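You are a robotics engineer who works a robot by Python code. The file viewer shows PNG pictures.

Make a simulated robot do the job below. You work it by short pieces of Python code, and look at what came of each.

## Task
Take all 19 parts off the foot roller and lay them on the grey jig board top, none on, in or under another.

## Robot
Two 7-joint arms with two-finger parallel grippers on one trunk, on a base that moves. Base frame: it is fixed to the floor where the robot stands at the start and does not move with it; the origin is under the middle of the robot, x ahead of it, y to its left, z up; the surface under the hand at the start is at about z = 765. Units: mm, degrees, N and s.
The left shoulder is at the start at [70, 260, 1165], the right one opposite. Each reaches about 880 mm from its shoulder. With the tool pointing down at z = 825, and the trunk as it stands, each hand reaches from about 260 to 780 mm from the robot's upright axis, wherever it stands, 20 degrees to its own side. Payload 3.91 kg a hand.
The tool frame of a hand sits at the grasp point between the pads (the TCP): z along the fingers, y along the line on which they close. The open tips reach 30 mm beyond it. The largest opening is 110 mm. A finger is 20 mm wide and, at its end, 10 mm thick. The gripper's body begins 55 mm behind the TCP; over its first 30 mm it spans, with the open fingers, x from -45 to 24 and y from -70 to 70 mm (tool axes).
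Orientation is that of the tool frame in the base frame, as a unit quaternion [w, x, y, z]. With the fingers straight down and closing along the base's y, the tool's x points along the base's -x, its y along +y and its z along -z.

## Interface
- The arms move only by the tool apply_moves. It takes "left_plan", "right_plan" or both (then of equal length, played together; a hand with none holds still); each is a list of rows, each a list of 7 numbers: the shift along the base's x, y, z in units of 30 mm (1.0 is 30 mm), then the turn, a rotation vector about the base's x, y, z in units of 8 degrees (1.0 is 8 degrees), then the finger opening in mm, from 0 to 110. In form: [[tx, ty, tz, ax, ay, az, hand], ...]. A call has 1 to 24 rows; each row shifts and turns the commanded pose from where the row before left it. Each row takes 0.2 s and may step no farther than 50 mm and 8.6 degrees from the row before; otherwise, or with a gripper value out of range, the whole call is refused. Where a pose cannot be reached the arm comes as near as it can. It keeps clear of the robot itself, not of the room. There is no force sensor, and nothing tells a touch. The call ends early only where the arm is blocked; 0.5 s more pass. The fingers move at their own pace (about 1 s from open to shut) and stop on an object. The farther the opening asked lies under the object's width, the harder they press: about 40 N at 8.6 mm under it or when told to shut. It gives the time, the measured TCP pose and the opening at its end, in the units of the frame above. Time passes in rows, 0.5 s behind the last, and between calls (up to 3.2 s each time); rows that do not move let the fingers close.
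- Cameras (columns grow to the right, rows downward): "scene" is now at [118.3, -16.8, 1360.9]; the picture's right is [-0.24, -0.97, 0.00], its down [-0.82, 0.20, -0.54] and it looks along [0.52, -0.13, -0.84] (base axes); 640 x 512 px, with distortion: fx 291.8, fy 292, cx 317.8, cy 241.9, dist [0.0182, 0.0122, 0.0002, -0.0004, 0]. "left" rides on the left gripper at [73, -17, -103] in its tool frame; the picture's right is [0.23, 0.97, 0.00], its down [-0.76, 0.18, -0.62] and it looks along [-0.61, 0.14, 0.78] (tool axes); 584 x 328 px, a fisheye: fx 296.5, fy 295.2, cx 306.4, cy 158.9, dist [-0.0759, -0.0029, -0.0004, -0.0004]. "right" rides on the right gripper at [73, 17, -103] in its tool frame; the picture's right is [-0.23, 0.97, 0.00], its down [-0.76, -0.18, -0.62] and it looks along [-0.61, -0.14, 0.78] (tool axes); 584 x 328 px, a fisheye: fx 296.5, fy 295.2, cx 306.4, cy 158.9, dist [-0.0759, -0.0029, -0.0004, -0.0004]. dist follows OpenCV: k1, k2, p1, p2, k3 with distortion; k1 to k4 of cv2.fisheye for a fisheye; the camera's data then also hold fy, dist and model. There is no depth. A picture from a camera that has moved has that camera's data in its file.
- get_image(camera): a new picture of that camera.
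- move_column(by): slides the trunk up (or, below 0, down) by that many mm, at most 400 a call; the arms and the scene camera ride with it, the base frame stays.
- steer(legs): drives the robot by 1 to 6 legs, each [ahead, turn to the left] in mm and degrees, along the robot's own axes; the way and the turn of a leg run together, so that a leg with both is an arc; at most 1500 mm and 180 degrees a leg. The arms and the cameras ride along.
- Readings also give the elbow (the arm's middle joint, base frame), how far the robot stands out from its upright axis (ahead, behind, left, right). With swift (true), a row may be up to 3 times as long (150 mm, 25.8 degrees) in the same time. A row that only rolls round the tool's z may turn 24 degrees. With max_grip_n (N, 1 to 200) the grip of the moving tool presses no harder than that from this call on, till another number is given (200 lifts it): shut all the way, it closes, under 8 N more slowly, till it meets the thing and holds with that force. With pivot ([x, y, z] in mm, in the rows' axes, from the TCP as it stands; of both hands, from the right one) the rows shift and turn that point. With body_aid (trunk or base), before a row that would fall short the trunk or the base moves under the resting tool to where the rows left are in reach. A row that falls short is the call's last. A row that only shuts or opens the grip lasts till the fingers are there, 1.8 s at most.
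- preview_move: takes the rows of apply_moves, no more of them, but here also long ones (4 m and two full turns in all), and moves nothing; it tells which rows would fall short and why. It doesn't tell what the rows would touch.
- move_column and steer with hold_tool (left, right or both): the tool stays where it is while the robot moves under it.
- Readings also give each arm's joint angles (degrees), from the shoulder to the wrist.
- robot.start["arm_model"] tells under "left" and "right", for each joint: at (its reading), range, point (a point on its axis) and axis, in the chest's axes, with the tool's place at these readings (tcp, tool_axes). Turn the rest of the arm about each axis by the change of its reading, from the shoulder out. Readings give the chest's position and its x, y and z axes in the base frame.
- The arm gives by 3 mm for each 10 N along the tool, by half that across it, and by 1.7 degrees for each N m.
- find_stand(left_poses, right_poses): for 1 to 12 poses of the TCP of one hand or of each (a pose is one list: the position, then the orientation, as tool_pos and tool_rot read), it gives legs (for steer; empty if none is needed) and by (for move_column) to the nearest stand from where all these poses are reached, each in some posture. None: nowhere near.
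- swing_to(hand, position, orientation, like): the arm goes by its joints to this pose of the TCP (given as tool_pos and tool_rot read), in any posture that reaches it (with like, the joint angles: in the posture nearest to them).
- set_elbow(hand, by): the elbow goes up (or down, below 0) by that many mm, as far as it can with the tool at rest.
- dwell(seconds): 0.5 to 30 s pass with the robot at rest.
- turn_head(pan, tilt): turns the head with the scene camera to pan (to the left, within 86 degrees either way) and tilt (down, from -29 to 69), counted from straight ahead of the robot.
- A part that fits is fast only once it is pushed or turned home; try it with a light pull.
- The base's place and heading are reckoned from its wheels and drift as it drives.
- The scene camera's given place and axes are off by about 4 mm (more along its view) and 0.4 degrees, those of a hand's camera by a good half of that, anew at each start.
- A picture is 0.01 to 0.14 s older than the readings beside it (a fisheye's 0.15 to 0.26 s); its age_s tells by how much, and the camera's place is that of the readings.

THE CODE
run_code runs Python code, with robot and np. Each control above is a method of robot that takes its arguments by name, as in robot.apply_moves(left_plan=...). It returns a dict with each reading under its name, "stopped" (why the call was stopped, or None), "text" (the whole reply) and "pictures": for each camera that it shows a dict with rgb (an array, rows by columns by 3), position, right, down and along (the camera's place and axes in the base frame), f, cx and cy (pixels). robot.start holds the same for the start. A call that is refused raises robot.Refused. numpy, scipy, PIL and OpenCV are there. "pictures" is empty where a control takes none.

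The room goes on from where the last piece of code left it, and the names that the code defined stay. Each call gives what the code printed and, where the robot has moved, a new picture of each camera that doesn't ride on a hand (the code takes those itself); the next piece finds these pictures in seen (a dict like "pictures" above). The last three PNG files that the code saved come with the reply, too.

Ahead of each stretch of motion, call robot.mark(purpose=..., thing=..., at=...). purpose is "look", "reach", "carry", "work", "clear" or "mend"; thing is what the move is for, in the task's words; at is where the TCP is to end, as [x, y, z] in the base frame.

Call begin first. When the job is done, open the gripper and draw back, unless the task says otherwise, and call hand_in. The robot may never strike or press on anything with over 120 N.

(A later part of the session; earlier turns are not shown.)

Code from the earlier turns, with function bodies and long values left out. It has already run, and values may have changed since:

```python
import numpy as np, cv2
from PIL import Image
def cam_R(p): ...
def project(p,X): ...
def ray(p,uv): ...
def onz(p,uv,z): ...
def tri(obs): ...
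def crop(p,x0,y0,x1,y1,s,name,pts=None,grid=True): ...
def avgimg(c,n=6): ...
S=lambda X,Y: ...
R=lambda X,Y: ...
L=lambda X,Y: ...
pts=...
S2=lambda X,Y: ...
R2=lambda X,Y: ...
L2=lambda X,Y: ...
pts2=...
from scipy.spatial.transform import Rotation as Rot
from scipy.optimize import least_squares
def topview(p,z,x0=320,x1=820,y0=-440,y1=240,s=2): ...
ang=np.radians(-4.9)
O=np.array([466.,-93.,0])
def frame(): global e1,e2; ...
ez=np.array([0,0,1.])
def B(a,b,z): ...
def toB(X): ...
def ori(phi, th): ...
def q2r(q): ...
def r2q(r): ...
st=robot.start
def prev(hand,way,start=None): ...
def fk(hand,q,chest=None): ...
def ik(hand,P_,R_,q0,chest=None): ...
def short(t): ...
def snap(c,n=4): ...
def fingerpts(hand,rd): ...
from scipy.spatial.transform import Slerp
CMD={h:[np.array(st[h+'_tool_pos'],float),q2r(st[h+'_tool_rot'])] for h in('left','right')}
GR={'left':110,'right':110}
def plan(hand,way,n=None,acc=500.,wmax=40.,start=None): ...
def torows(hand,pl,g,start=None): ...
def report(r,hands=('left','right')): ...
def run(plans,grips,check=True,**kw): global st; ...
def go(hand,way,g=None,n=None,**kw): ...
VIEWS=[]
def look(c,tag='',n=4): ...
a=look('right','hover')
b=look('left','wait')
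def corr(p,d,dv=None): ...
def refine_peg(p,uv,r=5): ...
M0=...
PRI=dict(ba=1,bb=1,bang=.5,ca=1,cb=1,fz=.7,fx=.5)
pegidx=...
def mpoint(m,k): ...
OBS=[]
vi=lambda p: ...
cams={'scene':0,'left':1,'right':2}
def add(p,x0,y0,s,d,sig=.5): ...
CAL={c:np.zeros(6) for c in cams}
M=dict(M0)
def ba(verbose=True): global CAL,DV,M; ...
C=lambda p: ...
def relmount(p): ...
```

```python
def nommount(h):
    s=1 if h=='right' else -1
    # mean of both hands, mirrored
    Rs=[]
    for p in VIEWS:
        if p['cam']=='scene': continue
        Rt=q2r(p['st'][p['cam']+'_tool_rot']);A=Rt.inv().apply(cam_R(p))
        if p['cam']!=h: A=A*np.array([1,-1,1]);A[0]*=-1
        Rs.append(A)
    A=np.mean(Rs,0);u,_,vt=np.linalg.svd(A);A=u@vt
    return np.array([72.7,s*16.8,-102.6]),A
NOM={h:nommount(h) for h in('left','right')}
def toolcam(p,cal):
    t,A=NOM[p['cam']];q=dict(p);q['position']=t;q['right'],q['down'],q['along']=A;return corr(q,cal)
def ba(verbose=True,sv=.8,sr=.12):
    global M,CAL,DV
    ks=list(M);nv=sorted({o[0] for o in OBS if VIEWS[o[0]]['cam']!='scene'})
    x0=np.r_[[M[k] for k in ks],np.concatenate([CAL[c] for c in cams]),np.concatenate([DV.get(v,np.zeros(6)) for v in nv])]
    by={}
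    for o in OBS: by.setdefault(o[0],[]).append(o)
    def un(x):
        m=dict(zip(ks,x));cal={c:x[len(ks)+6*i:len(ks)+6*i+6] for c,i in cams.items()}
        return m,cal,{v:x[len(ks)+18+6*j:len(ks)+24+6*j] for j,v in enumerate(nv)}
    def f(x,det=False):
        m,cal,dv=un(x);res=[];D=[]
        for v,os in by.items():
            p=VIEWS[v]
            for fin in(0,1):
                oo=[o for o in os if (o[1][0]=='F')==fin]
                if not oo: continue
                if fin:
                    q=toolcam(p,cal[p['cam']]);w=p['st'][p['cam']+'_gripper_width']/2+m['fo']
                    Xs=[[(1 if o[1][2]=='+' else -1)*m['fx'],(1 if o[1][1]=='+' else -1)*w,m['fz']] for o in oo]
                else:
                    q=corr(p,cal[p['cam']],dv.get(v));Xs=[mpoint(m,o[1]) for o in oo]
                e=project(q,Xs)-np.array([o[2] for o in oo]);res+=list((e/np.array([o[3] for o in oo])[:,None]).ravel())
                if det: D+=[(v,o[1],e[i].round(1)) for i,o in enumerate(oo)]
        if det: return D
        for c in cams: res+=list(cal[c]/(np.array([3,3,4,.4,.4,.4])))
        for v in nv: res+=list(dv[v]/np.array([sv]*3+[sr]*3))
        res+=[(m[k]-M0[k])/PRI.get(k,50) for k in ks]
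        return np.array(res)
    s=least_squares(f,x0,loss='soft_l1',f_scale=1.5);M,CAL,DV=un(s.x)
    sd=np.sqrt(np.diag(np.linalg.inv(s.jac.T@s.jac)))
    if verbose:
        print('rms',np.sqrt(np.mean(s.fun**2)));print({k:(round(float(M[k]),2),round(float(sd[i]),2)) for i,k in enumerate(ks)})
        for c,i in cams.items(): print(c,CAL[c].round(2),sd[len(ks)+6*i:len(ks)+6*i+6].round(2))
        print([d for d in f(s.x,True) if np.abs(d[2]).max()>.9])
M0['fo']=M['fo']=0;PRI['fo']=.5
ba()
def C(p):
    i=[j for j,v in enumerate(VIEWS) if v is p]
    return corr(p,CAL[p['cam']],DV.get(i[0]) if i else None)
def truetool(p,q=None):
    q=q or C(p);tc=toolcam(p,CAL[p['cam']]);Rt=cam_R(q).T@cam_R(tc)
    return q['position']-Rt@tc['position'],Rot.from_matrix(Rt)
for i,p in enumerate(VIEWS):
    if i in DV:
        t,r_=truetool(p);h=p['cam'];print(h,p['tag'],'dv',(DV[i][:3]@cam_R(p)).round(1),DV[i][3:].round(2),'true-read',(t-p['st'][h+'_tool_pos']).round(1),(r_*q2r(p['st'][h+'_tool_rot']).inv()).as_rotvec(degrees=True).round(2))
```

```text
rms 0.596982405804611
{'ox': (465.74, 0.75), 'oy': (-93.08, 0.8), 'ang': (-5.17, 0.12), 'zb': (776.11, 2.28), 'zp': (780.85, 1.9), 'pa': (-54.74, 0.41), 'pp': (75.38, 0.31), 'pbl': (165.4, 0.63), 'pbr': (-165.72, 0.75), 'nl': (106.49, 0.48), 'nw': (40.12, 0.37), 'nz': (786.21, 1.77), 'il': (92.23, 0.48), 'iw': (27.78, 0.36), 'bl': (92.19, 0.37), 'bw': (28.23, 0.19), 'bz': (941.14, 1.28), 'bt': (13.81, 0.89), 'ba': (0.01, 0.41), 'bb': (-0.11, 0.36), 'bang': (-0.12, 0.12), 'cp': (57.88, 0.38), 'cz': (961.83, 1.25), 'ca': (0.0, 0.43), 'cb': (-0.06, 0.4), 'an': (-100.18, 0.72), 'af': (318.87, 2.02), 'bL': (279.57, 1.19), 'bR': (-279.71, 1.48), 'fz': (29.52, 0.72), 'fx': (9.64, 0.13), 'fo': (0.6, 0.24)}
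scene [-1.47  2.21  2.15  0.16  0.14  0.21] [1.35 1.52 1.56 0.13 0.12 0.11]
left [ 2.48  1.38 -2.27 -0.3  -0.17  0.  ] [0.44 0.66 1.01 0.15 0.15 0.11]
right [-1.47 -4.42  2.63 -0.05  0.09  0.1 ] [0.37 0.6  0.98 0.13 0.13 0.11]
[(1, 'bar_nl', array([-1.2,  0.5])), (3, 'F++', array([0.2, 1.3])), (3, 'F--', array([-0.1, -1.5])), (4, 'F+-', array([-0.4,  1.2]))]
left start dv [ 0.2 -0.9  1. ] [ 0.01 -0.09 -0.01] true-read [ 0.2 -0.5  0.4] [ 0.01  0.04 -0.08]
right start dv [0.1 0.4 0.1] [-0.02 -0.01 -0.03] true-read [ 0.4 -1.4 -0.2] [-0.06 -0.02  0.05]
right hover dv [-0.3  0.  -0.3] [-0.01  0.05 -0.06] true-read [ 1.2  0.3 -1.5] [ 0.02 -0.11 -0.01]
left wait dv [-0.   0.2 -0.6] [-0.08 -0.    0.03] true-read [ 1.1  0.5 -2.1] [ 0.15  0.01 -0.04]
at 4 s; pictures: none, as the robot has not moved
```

```python
def setframe():
    global ang,O
    ang=np.radians(M['ang']);O=np.array([M['ox'],M['oy'],0]);frame()
setframe()
def circ(a_,b_,z,r,n=36): return [B(a_+r*np.cos(t),b_+r*np.sin(t),z) for t in np.linspace(0,2*np.pi,n,endpoint=False)]
ov=[]
for z in (787+28,787+56+14,787+84): ov+=circ(0,58,z,22)
crop(C(VIEWS[4]),250,0,370,100,10,'l.png',ov)
ov=[]
for b_ in(-58,0,58):
  for k in range(5): ov+=circ(0,b_,787+28*k,22)[11:26]
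crop(C(VIEWS[0]),250,175,380,280,10,'s.png',ov)
X=toB(onz(C(VIEWS[4]),[(168/2,153/2),(207/2,180/2)],787));print('sample base',X.round())
print('label',toB(onz(C(VIEWS[4]),[(246/2,140/2),(267/2,160/2),(360/2,50/2),(340/2,30/2)],774)).round())
print('sample base scene',toB(onz(C(VIEWS[0]),[S2(240,490)[1],S2(587,448)[1],S2(578,380)[1]],787)).round())
print('rails',toB(onz(C(VIEWS[3]),[(954/2,218/2),(1020/2,208/2),(942/2,318/2),(1003/2,306/2)],783)).round())
def boxpts(x,y,z,d=7):
    g=np.stack(np.meshgrid(*[np.linspace(l,h,max(2,int((h-l)/d)+1)) for l,h in(x,y,z)],indexing='ij'),-1).reshape(-1,3)
    lo=np.array([x[0],y[0],z[0]]);hi=np.array([x[1],y[1],z[1]])
    return g[(np.isclose(g,lo)|np.isclose(g,hi)).any(1)]
def handpts(hand,w,fine=False):
    F=[];d=3 if fine else 9
    for s in(-1,1):
        F.append(boxpts((-10,10),(w/2,w/2+10),(5,30),d)*[1,s,1]);F.append(boxpts((-10,10),(w/2,w/2+17),(-60,5),d+2)*[1,s,1])
    d=5 if fine else 16
    Bd=[boxpts((-45,24),(-66,66),(-85,-55),d),boxpts((-48,30),(-66,66),(-125,-85),d+4),boxpts((-45,45),(-45,45),(-230,-125),d+10)]
    t,A=NOM[hand];Bd.append(boxpts((-17,17),(-17,17),(-45,4),d)@A+t)
    return np.vstack(F),np.vstack(Bd)
ZB=773.5
def dcyl(Pt,cy):
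    if len(cy)==0: return np.array([99.])
    cy=np.array(cy,float);dr=np.hypot(Pt[:,None,0]-cy[:,0],Pt[:,None,1]-cy[:,1])-cy[:,2];dz=Pt[:,None,2]-cy[:,3]
    return np.where((dr<0)&(dz<0),np.maximum(dr,dz),np.hypot(np.maximum(dr,0),np.maximum(dz,0))).min(0)
def dbox(Pt,bx):
    bx=np.array(bx,float);d=np.stack([np.maximum(bx[:,0]-Pt[:,None,0],Pt[:,None,0]-bx[:,1]),np.maximum(bx[:,2]-Pt[:,None,1],Pt[:,None,1]-bx[:,3]),Pt[:,None,2]-bx[:,4]],-1)
    return (np.linalg.norm(np.maximum(d,0),axis=-1)+np.minimum(d.max(-1),0)).min(0)
PEGS=[list(toB(mpoint(M,k))[:2])+[5.5,782] for k in pegidx]
TH=50
def grasp_tcp(a_,b_,zc,phi,th=None):
    # finger's lowest corner 10 below the roller's middle and 6 beyond the axle
    th=TH if th is None else th;R_=ori(phi,th);h=np.cos(np.radians(phi))*e1+np.sin(np.radians(phi))*e2
    return B(a_,b_,zc)+6*h-10*ez-R_.apply([-10,0,30]),R_
print(toB(grasp_tcp(0,0,0,0)[0]))
print(prev('right',[(B(0,0,1020),ori(90,0)),(B(213,-130,900),ori(90,0)),(B(213,-130,807),ori(90,0)),(B(180,10,807),ori(90,0))]))
```

```text
sample base [[276. 255. 787.]
 [218. 253. 787.]]
label [[218. 211. 774.]
 [187. 215. 774.]
 [184. 105. 774.]
 [215.  96. 774.]]
sample base scene [[222. 249. 787.]
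 [225.  67. 787.]
 [278.  68. 787.]]
rails [[ 233. -100.  783.]
 [ 305. -100.  783.]
 [ 234. -202.  783.]
 [ 306. -204.  783.]]
[-1.05534572e+01 -5.07772583e-15  1.69440727e+01]
every row is in reach
at 4 s; pictures: scene, l.png, s.png
```

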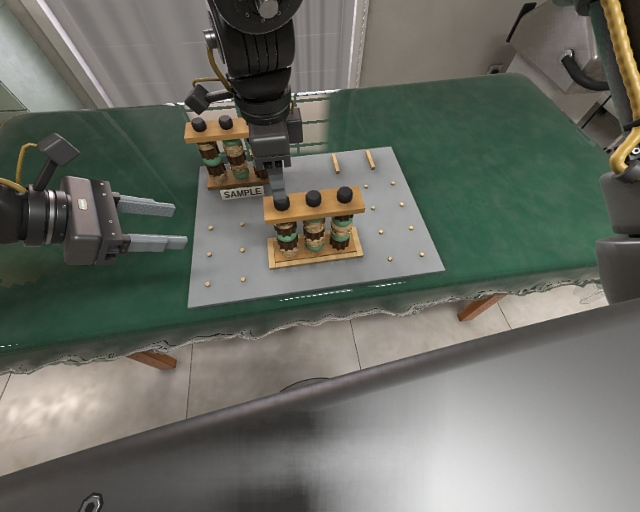

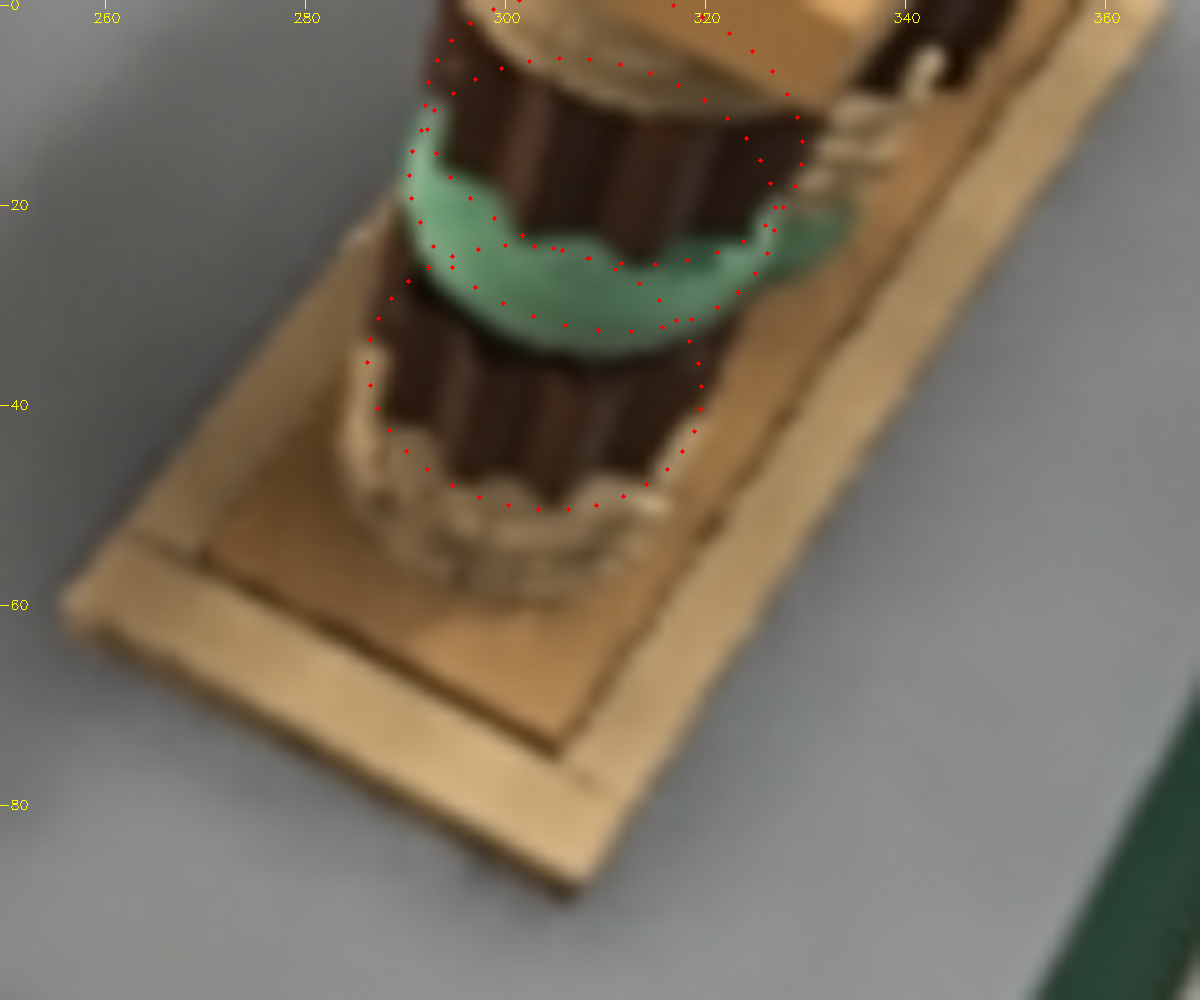

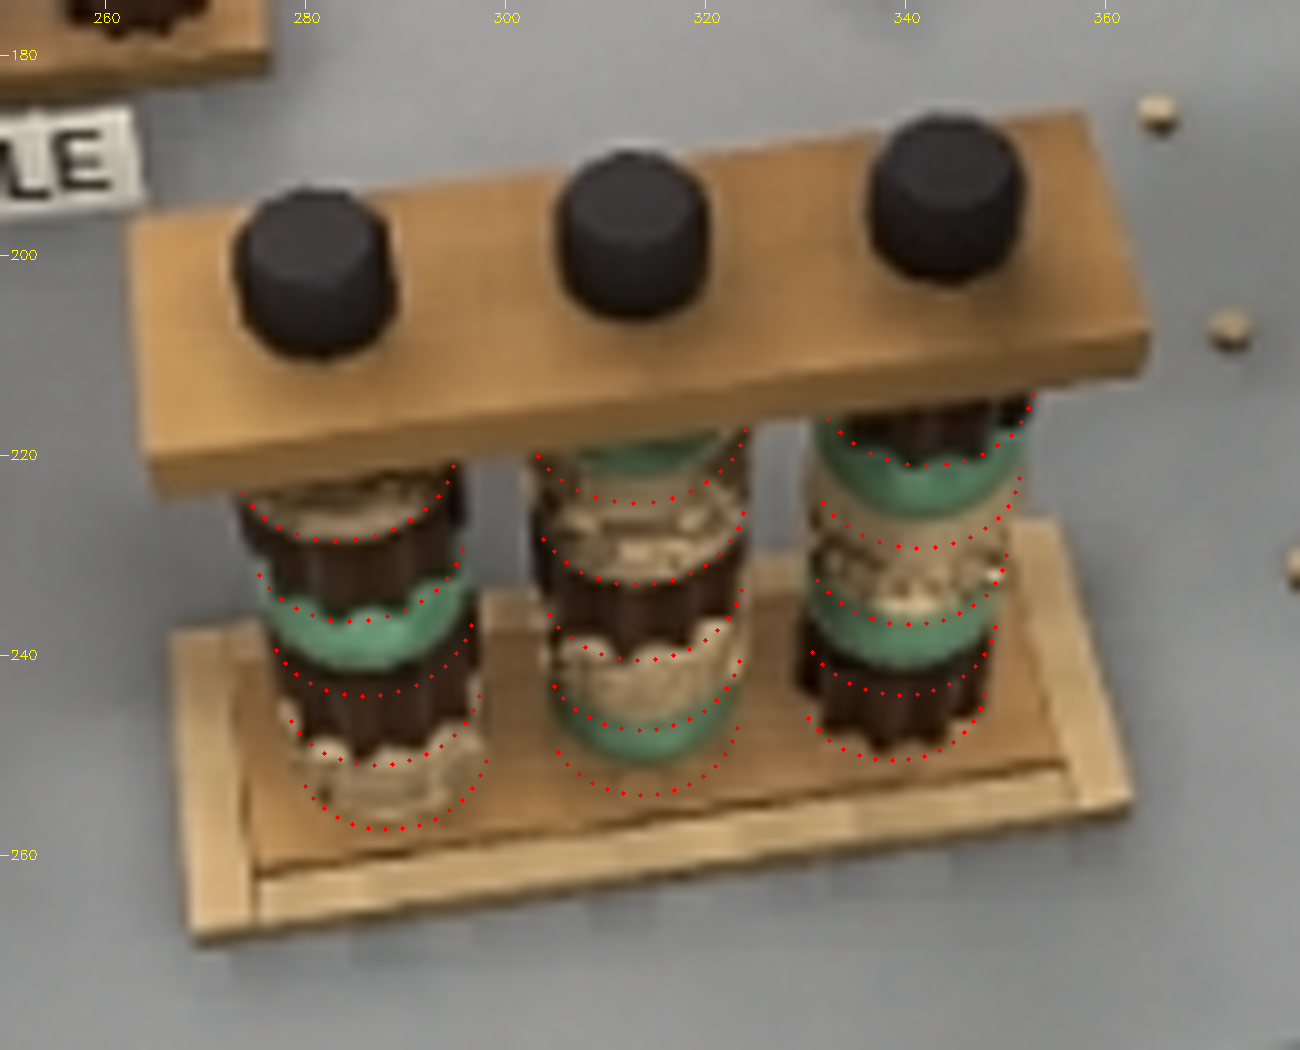

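```python
import time
def rectb(a0,a1,b0,b1,d=8):
    return np.array([[x,y,0] for x in np.linspace(a0,a1,int((a1-a0)/d)+2) for y in(b0,b1)]+[[x,y,0] for y in np.linspace(b0,b1,int((b1-b0)/d)+2) for x in(a0,a1)])
NEST=rectb(-40,40,-106.5,106.5);SAMP=rectb(220,280,64,254);LAB=rectb(183,219,96,216);RAIL=np.vstack([rectb(232,306,-106,-96),rectb(232,306,-208,-198)])
PG=np.array([[p[0],p[1],5.5] for p in PEGS])
def drect(Cc,a_,b_,phi,rects):
    if len(Cc)==0: return np.zeros(0)
    c,s=np.cos(np.radians(phi)),np.sin(np.radians(phi));da=Cc[:,0]-a_;db=Cc[:,1]-b_
    w=da*c+db*s;u=np.abs(-da*s+db*c);out=[]
    for u0,u1,w0,w1 in rects:
        x=np.maximum(u0-u,u-u1);y=np.maximum(w0-w,w-w1)
        out.append(np.hypot(np.maximum(x,0),np.maximum(y,0))+np.minimum(np.maximum(x,y),0)-Cc[:,2])
    return np.min(out,0)
def clear_all(X,kinds):
    res=[];placed=np.zeros((0,3));low=np.vstack([NEST,RAIL]);caps=np.zeros((0,3));stat=np.vstack([NEST,RAIL,LAB,SAMP,PG])
    for i,(k,h) in enumerate(kinds):
        a_,b_,phi=X[i];d={}
        tall=np.vstack([SAMP,rectb(-28,28,-92,92) if k=='cap' else np.array([[0,y,22] for y in(-58,0,58)])])
        oth=np.vstack([stat,placed,caps])
        if k=='bar':
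            d['part']=drect(oth,a_,b_,phi,[(-28,28,-92,92)]).min();r=28
        else:
            r=14 if k=='cap' else 22;d['part']=(np.hypot(oth[:,0]-a_,oth[:,1]-b_)-oth[:,2]-r).min()+2
            d['edge']=min(a_+100,280-abs(b_))-r
        if k in('cap','bar','vrol'):
            d['fing']=drect(np.vstack([placed,caps,low,PG]),a_,b_,phi,[(r,r+14,-10,10)]).min()
            d['tall']=drect(tall,a_,b_,phi,[(-66,66,-48,30),(-35,35,0,112)]).min()-5
            wr=B(a_,b_,995)
        else:
            d['fing']=drect(np.vstack([placed,caps]),a_,b_,phi,[(22,36,-20,19),(22,42,-36,-3)]).min() 
            d['body']=drect(placed,a_,b_,phi,[(-66,66,-120,-68)]).min()+8 if len(placed) else 99
            d['low']=min(drect(low,a_,b_,phi,[(22,36,-12,19)]).min(),drect(PG,a_,b_,phi,[(22,36,-4,14)]).min()+3)
            d['tall']=drect(tall,a_,b_,phi,[(-66,66,-250,-37),(-43,43,-70,19)]).min()-5
            wr=B(a_-156*np.cos(np.radians(phi)),b_-156*np.sin(np.radians(phi)),926)
        D=np.linalg.norm(wr-[70,260 if h=='left' else -260,1165]);d['reach']=min(628-D,D-325)
        res.append(d)
        if k=='bar':
            c,s=np.cos(np.radians(phi)),np.sin(np.radians(phi));q=rectb(-92,92,-28,28);q=np.c_[a_+q[:,0]*c-q[:,1]*s,b_+q[:,0]*s+q[:,1]*c,q[:,2]]
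            low=np.vstack([low,q]);stat=np.vstack([stat,q])
        elif k=='cap': caps=np.vstack([caps,[a_,b_,14]])
        else: placed=np.vstack([placed,[a_,b_,22]])
    return res
def optim(X0,kinds,tgt=13):
    X0=np.array(X0,float);lo=np.full(X0.shape,-np.inf);hi=-lo
    for i,(k,h) in enumerate(kinds):
        lo[i,2],hi[i,2]=(-1,91) if k!='rol' else ((45,91) if h=='right' else (-91,-29))
    def f(x):
        X=x.reshape(-1,3);return np.r_[[max(0,tgt-v) for d in clear_all(X,kinds) for v in d.values()],(0.02*(X-X0)).ravel()]
    s=least_squares(f,X0.ravel(),bounds=(lo.ravel(),hi.ravel()),max_nfev=40,diff_step=None);return s.x.reshape(-1,3)
def show(X,kinds):
    im=np.full((900,1200,3),200,np.uint8);T_=lambda a_,b_:(int(600-2*b_),int(670-2*a_))
    cv2.rectangle(im,T_(-100,280),T_(319,-280),(90,90,90),2)
    for q in np.vstack([NEST,RAIL,LAB,SAMP,PG]): cv2.circle(im,T_(*q[:2]),max(2,int(2*q[2])),(150,100,30),-1)
    for i,((k,h),x,d) in enumerate(zip(kinds,X,clear_all(X,kinds))):
        c,s=np.cos(np.radians(x[2])),np.sin(np.radians(x[2]))
        if k=='bar':
            q=np.array([[-92,-28],[92,-28],[92,28],[-92,28]]);cv2.polylines(im,[np.array([T_(x[0]+w*c-u*s,x[1]+w*s+u*c) for w,u in q])],True,(0,0,200),2)
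        else: cv2.circle(im,T_(*x[:2]),28 if k=='cap' else 44,(0,0,200) if h=='right' else (200,0,0),2)
        cv2.line(im,T_(*x[:2]),T_(x[0]-30*c,x[1]-30*s),(0,0,0),1);cv2.putText(im,str(i),T_(*x[:2]),0,.6,(0,0,0),2)
        print(i,k,h,np.round(x),{a_:round(float(v)) for a_,v in d.items() if v<13})
    Image.fromarray(im).save('lay.png')
kinds=[('cap','right')]*3+[('bar','right')]+[('rol','right')]*5+[('rol','left')]*10
X0=[(178,-132,90),(133,-92,90),(133,-135,90),(185,-38,0),
 (133,-203,70),(65,-140,70),(58,-203,70),(-17,-203,70),(-70,-130,70),
 (170,35,-70),(100,30,-80),(150,100,-70),(80,105,-70),(150,170,-70),(145,240,-50),(62,203,-45),(0,203,-45),(-70,130,-60),(-66,203,-45)]
t0=time.time();XL=optim(X0,kinds);print(time.time()-t0);show(XL,kinds)
```

```text
11.794225454330444
0 cap right [ 182. -132.   90.] {}
1 cap right [127. -91.  90.] {'fing': 10}
2 cap right [ 129. -135.   90.] {'fing': 11}
3 bar right [187. -34.   5.] {'part': 9, 'fing': 11}
4 rol right [ 133. -203.   72.] {'low': 13}
5 rol right [  64. -143.   79.] {'fing': 13, 'body': 12, 'low': 10}
6 rol right [  58. -203.   72.] {'low': 13}
7 rol right [ -15. -202.   72.] {'fing': 13, 'low': 13}
8 rol right [ -67. -131.   65.] {'part': 11, 'edge': 11, 'body': 13}
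9 rol left [171.  31. -57.] {'low': 6, 'tall': 9}
10 rol left [101.  34. -87.] {'fing': 7, 'tall': 8}
11 rol left [153. 100. -69.] {'part': 10}
12 rol left [ 80. 102. -61.] {'fing': 10, 'low': 5}
13 rol left [150. 170. -70.] {}
14 rol left [145. 240. -50.] {}
15 rol left [ 67. 199. -44.] {'low': 13}
16 rol left [ -0. 198. -41.] {'fing': 10, 'low': 10}
17 rol left [-67. 130. -60.] {'part': 12, 'edge': 11}
18 rol left [-66. 203. -43.] {'edge': 12, 'fing': 11, 'low': 11}
at 4 s; pictures: lay.png
```

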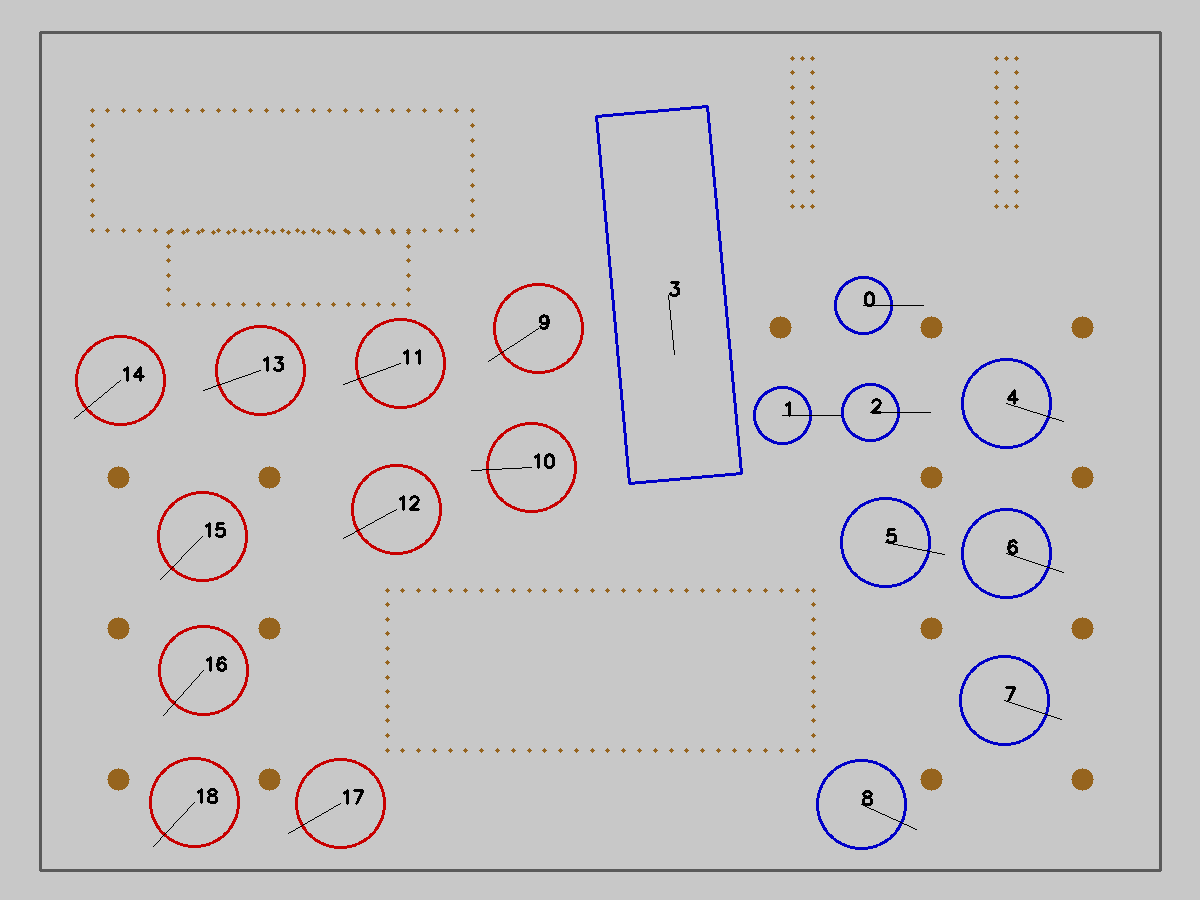

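```python
kinds=[('cap','right')]*3+[('bar','right')]+[('vrol','right')]+[('rol','right')]*5+[('rol','left')]*9
X0=[(188,-130,90),(190,-203,90),(212,-250,90),(185,-38,0),(130,-122,90),
 (133,-203,70),(62,-140,70),(58,-203,70),(-17,-203,70),(-67,-131,70),
 (160,40,-65),(150,105,-70),(90,85,-80),(150,172,-70),(148,240,-55),(67,202,-45),(0,202,-45),(-67,130,-55),(-66,203,-45)]
XL=optim(X0,kinds);show(XL,kinds)
way=[]
for i in range(4): way+=[(B(0,0,1020),ori(90,0)),(B(*XL[i,:2],900),ori(XL[i,2],0)),(B(*XL[i,:2],807),ori(XL[i,2],0))]
print(prev('right',way))
way=[]
for i in range(10,19):
    g=grasp_tcp(0,58,980,-70) if i<15 else grasp_tcp(0,0,980,-25)
    way+=[g,grasp_tcp(*XL[i,:2],ZB+14,XL[i,2])]
print(prev('left',way[:10]));print(prev('left',way[8:]))
```

```text
0 cap right [ 194. -130.   90.] {}
1 cap right [ 192. -201.   85.] {'fing': 12}
2 cap right [ 210. -253.   28.] {'edge': 13, 'fing': 13, 'reach': 13}
3 bar right [187. -33.   7.] {'fing': 13}
4 vrol right [ 131. -119.   86.] {'fing': 13}
5 rol right [ 129. -206.   82.] {'fing': 12}
6 rol right [  56. -143.   79.] {'body': 12, 'low': 11}
7 rol right [  57. -203.   75.] {'fing': 12, 'low': 13}
8 rol right [ -16. -201.   75.] {'fing': 12, 'low': 13}
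9 rol right [ -65. -129.   64.] {'part': 13, 'edge': 13, 'body': 13}
10 rol left [159.  40. -64.] {'tall': 13}
11 rol left [153. 117. -68.] {'part': 10}
12 rol left [ 88.  72. -77.] {'fing': 10, 'low': 10, 'tall': 12}
13 rol left [150. 172. -71.] {'part': 13, 'fing': 13}
14 rol left [148. 240. -55.] {}
15 rol left [ 76. 198. -48.] {'part': 12}
16 rol left [  5. 200. -47.] {'part': 13, 'fing': 13, 'low': 13}
17 rol left [-65. 128. -55.] {'part': 13, 'edge': 13}
18 rol left [-65. 202. -44.] {'part': 13, 'edge': 13, 'fing': 13, 'low': 13}
every row is in reach
every row is in reach
every row is in reach
at 4 s; pictures: scene, lay.png
```

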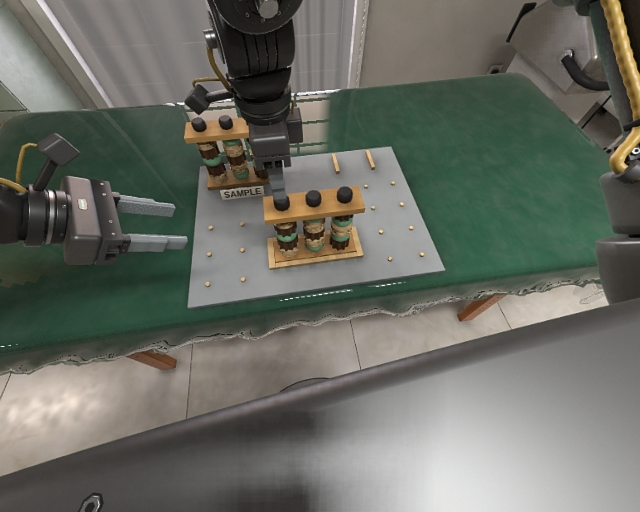

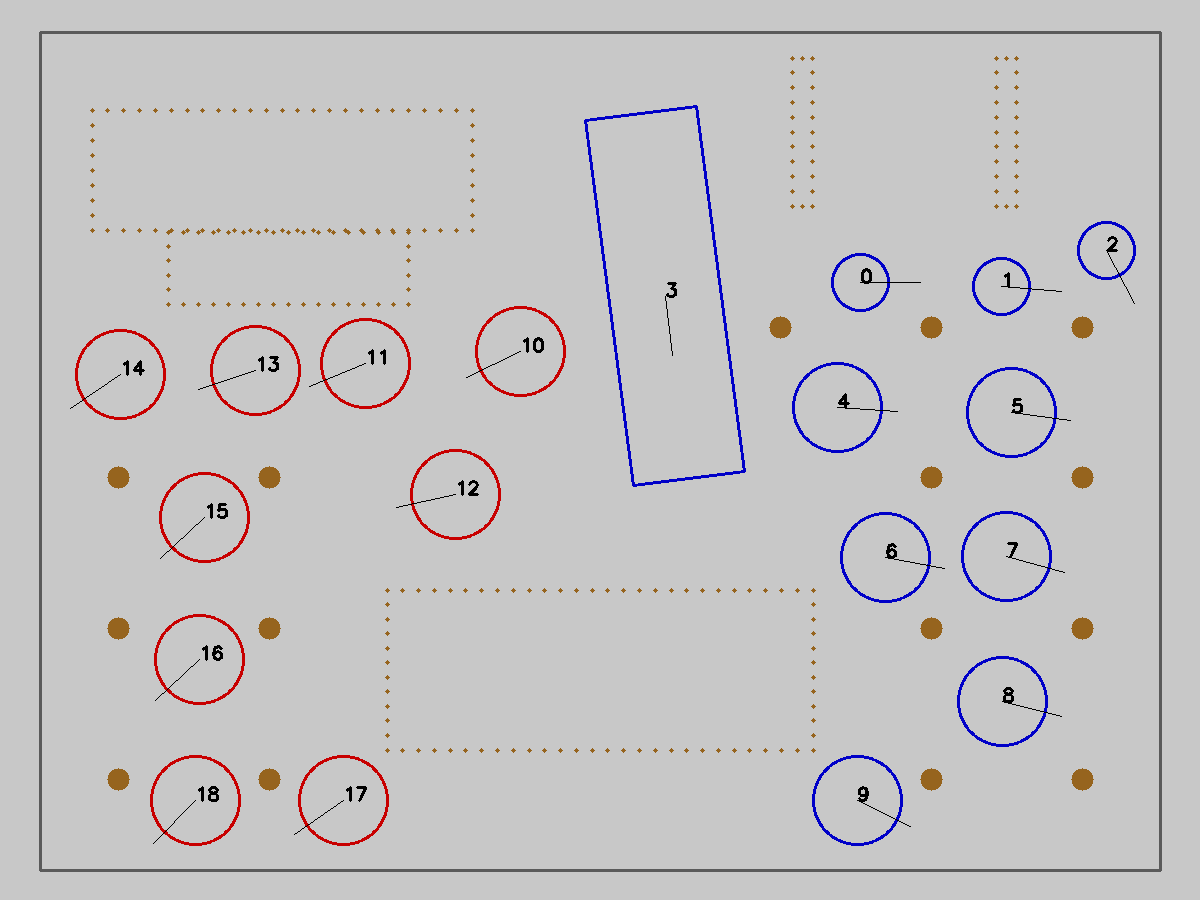

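```python
XL[0]=(196,-130,90);XL[1]=(193,-201,90);XL[2]=(215,-246,90)
t,r_=truetool(VIEWS[3]);off=t-CMD['right'][0];print('true-cmd',off.round(1))
tgt=B(0,57.9,974)-np.array([off[0],off[1],0])*.8
robot.mark(purpose='reach',thing='left cap',at=[float(x) for x in tgt])
go('right',[(tgt,ori(90,0),100,0)],g=44)
a=look('right','cap1');print('cam-implied',toB(truetool(a)[0]).round(1))
crop(C(a),220,60,400,230,6,'r.png',circ(0,57.9,962,12)+circ(0,57.9,941,14.5)+[mpoint(M,'bar_nl'),mpoint(M,'bar_fl')])
```

```text
true-cmd [0.9 1.1 0.3]
right B [ -2.3  57.5 974.3] err [-1.7  0.7  0.3] [-0.41 -0.06  0.23] w 43.9 q [ 115.    4. -111.  104.  -66.   20.  -75.] elb [ 416. -256. 1317.]
t 5.0 stopped None chest [0.3, -0.2, 1164.9]
cam-implied [-3.000e-01  5.870e+01  9.738e+02]
at 5 s; pictures: scene, r.png
```

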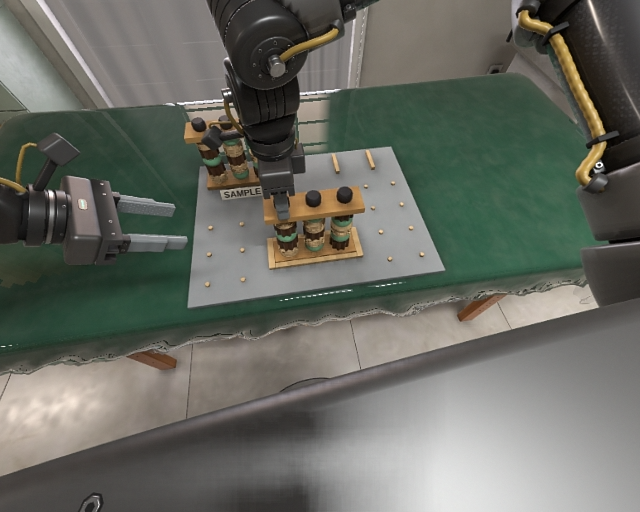

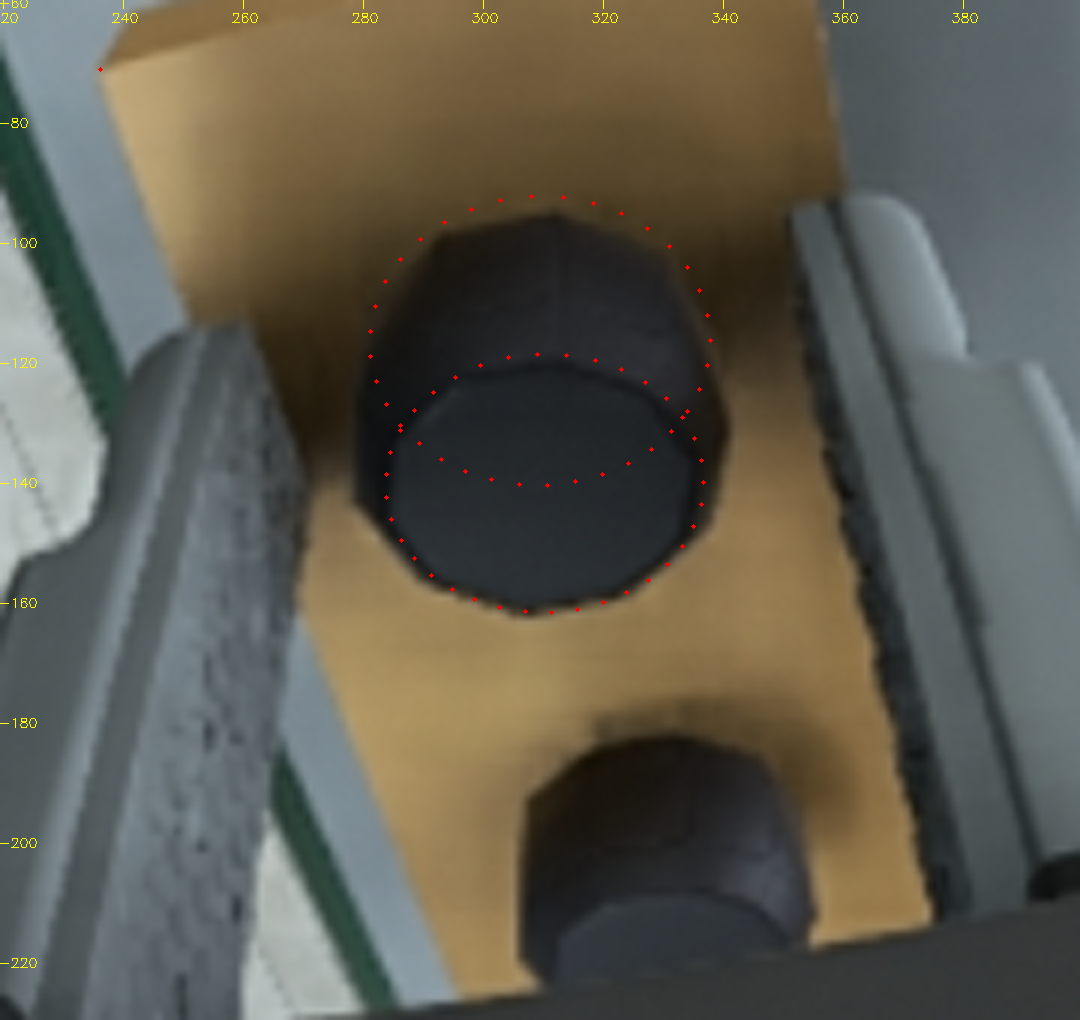

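```python
def grip(hand,g,n=1,**kw):
    p,r=CMD[hand];return run({hand:(np.array([p]*n),Rot.concatenate([r]*n))},{hand:g},check=False,**kw)
l0=look('left','before pull')
robot.mark(purpose='work',thing='left cap: pull it off its axle',at=[float(x) for x in CMD['right'][0]+8*ez])
p,r_=CMD['right']
Pp=np.array([p,p+2*ez,p+5*ez,p+8*ez])
run({'right':(Pp,Rot.concatenate([r_]*4))},{'right':0},max_grip_n=40)
a=look('right','pull');l1=look('left','pull');print('cam-implied',toB(truetool(a)[0]).round(1))
crop(C(a),220,40,400,230,5,'r.png',circ(0,57.9,962,12)+circ(0,57.9,941,14.5)+[mpoint(M,'bar_nl'),mpoint(M,'bar_fl')])
im=np.hstack([l0['rgb'][0:100,250:370],l1['rgb'][0:100,250:370]]);Image.fromarray(cv2.resize(im,None,fx=6,fy=6,interpolation=cv2.INTER_CUBIC)).save('l.png')
```

```text
right B [ -1.2  56.1 978.1] err [-0.7 -0.8 -3.9] [ 0.16 -0.01  0.14] w 27.8 q [ 115.    4. -110.  104.  -66.   20.  -75.] elb [ 419. -262. 1321.]
t 6.6 stopped None chest [1.2, -1.9, 1164.7]
cam-implied [2.000e-01 5.820e+01 9.765e+02]
at 7 s; pictures: scene, r.png, l.png
```

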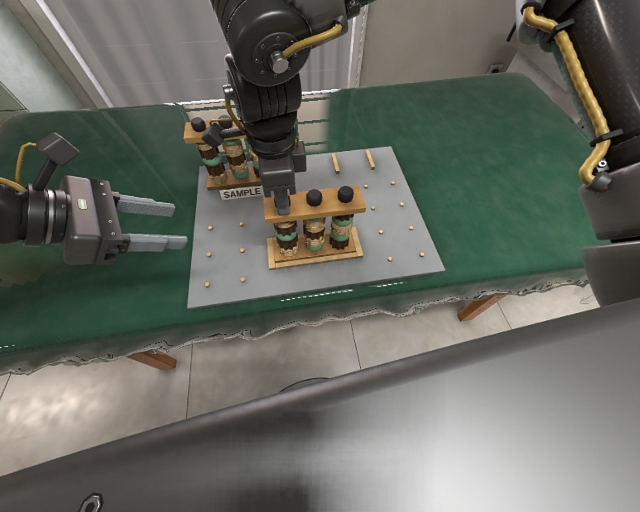

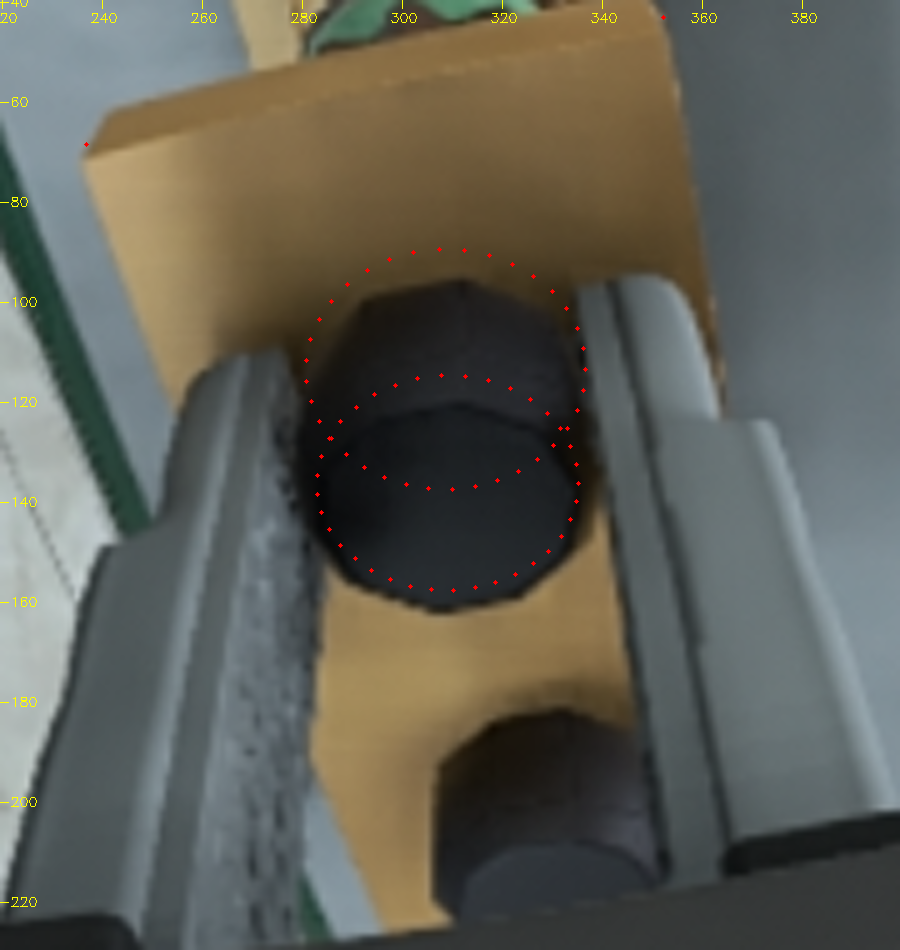

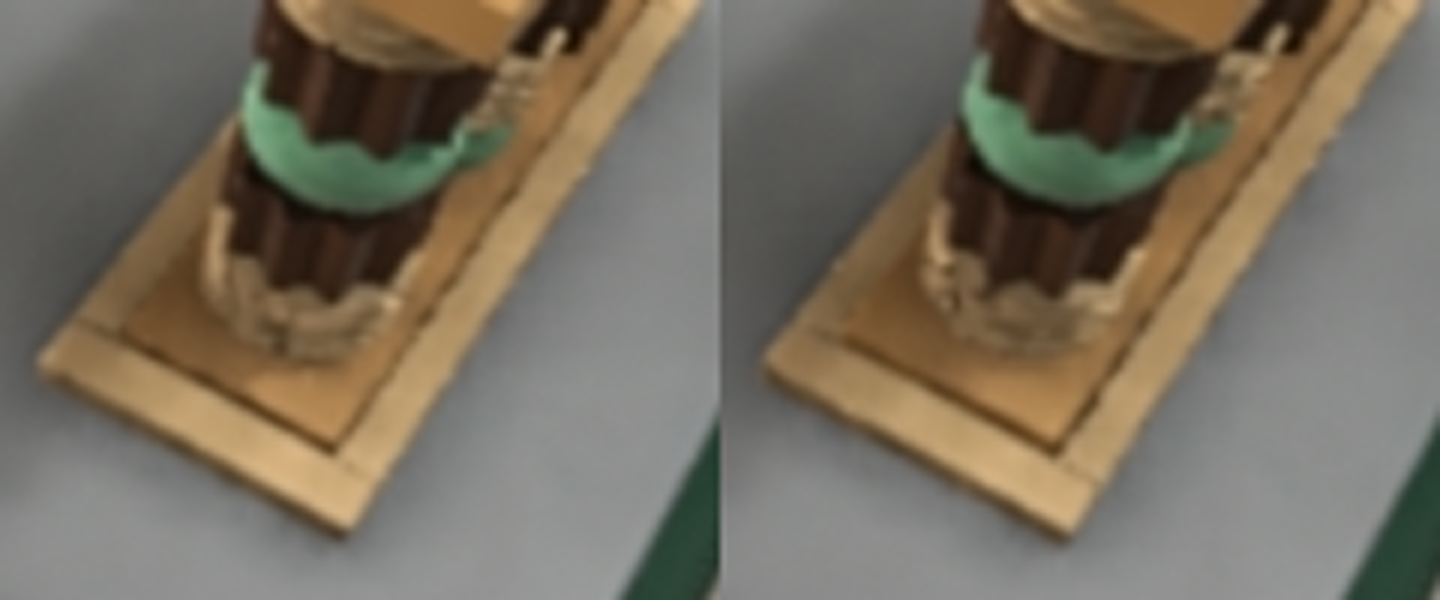

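```python
CP=57.9;Z0=787.
COL={'L':5,'M':5,'R':5};AXB={'L':CP,'M':0,'R':-CP};PLACED=[];BAR=[(-28,28,-92,92,927,941)];AXTOP=962;AXR=14
def obstacles(skip=None):
    cy=[('peg',p[0],p[1],5.5,ZB,782) for p in PEGS]
    for k,b_ in AXB.items():
        cy.append(('axle'+k,0,b_,6,Z0,AXTOP))
        n=COL[k]
        if n>0 and k!=skip: cy.append(('col'+k,0,b_,22,Z0,Z0+28*n))
    cy+=[(n_,a_,b_,r,ZB,ZB+h) for n_,a_,b_,r,h in PLACED]
    bx=[('board',-100,319,-280,280,700,ZB),('table',-140,400,-600,600,700,765),('nest',-40,40,-106.5,106.5,ZB,Z0),('sample',220,280,64,254,ZB,965),('rail',232,306,-106,-96,ZB,785),('rail',232,306,-208,-198,ZB,785)]+[('bar',)+tuple(b) for b in BAR]
    return cy,bx
def dists(Pt,skip=None):
    cy,bx=obstacles(skip);out={}
    for n_,a_,b_,r,z0,z1 in cy:
        dr=np.hypot(Pt[:,0]-a_,Pt[:,1]-b_)-r;dz=np.maximum(z0-Pt[:,2],Pt[:,2]-z1)
        d=(np.hypot(np.maximum(dr,0),np.maximum(dz,0))+np.minimum(np.maximum(dr,dz),0)).min();out[n_]=min(out.get(n_,999),d)
    for n_,a0,a1,b0,b1,z0,z1 in bx:
        q=np.maximum(np.array([a0,b0,z0])-Pt,Pt-np.array([a1,b1,z1]));d=(np.linalg.norm(np.maximum(q,0),axis=1)+np.minimum(q.max(1),0)).min();out[n_]=min(out.get(n_,999),d)
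    return out
def sweep(hand,pl,g,skip=None,lim=12,carry=None,other=None):
    g=np.broadcast_to(g,len(pl[0]));best={};p0,r0=CMD[hand] if other is None or len(other)<3 else other[2]
    Ps=np.vstack([p0,pl[0]]);Rs=Rot.concatenate([r0,pl[1]]);sl=Slerp(np.arange(len(Ps)),Rs)
    oh='left' if hand=='right' else 'right'
    from scipy.spatial import cKDTree
    tree=cKDTree(CMD[oh][1].apply(np.vstack(handpts(oh,GR[oh],True)))+CMD[oh][0])
    for i in range(len(pl[0])):
        F,Bd=handpts(hand,g[i],True)
        for t in(.5,1):
            p=Ps[i]*(1-t)+Ps[i+1]*t;r=sl(i+t)
            parts=[('fing',F),('body',Bd)]+([('load',carry)] if carry is not None else [])
            for nm,Q in parts:
                W=r.apply(Q)+p;d=dists(toB(W),skip);d['otherhand']=tree.query(W[::5],distance_upper_bound=60)[0].min()
                for k,v in d.items():
                    if v<best.get((nm,k),(lim if k!='otherhand' else 50,))[0]: best[(nm,k)]=(round(float(v),1),i)
    print(hand,len(pl[0]),'rows; near:',best);return best
hd=lambda phi:np.cos(np.radians(phi))*e1+np.sin(np.radians(phi))*e2
Rh=ori(-75,65);Ph=B(0,CP,Z0+42)+11*hd(-75)-10*ez-Rh.apply([-10,0,30]);print(toB(Ph))
wl=[(Ph-70*hd(-75)+25*ez,Rh,170,45),(Ph,Rh,90,0)]
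pl_=plan('left',wl);sweep('left',pl_,58,lim=25)
print(robot.preview_move(left_plan=torows('left',pl_,58))['text'])
```

```text
[ -3.09626543  69.45541992 840.74162572]
left 11 rows; near: {('fing', 'colL'): (7.0, 9), ('fing', 'axleL'): (23.0, 9), ('fing', 'colM'): (17.1, 10)}
every row is in reach
at 7 s; pictures: scene
```

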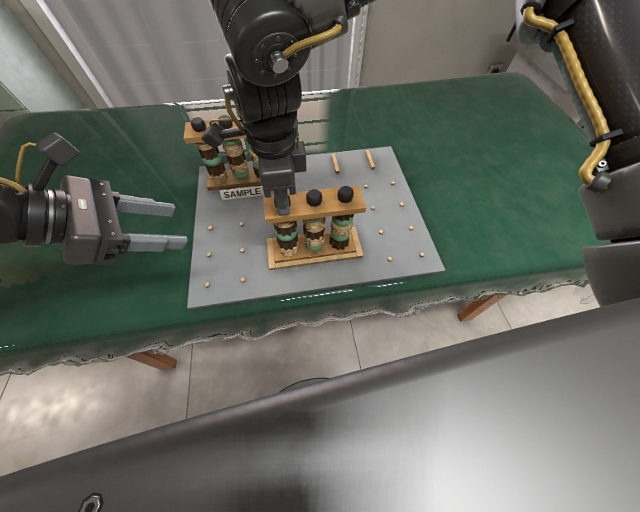

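```python
n=len(pl_[0]);p,r_=CMD['right']
Pp=np.array([p-ez*min(7.5,2.5*(i+1)) for i in range(n)])
robot.mark(purpose='reach',thing='foot roller, to hold it down while the caps are pulled',at=[float(x) for x in Ph])
run({'left':pl_,'right':(Pp,Rot.concatenate([r_]*n))},{'left':58,'right':0})
b=look('left','hold');a=look('right','eased')
print('left true',toB(truetool(b)[0]).round(1),'cmd',toB(CMD['left'][0]).round(1),'right true',toB(truetool(a)[0]).round(1))
ov=circ(0,CP,Z0+56,22)+circ(0,CP,Z0+28,22)+circ(0,CP,Z0+84,22)+[mpoint(M,k) for k in('in_nl','in_fl','fr_nl','fr_fl')]
crop(C(b),190,0,430,220,5,'l.png',ov)
crop(C(a),220,40,400,230,5,'r.png',circ(0,57.9,962,12)+[mpoint(M,'bar_nl'),mpoint(M,'bar_fl')])
```

```text
left B [ -3.6  70.5 841.8] err [-0.4  1.1  1.1] [-0.08 -0.03 -0.2 ] w 57.9 q [  67.   32. -101.  108.   -8.   -6. -116.] elb [ 382.  432. 1027.]
right B [1.000e-01 5.770e+01 9.746e+02] err [0.7 0.7 0.1] [-0.49  0.02  0.23] w 27.8 q [ 115.    4. -110.  104.  -66.   20.  -76.] elb [ 420. -256. 1317.]
t 9.3 stopped None chest [-0.5, 0.5, 1163.3]
left true [ -2.4  70.6 842.3] cmd [ -3.1  69.5 840.7] right true [1.000e-01 6.050e+01 9.751e+02]
at 9 s; pictures: scene, l.png, r.png
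```

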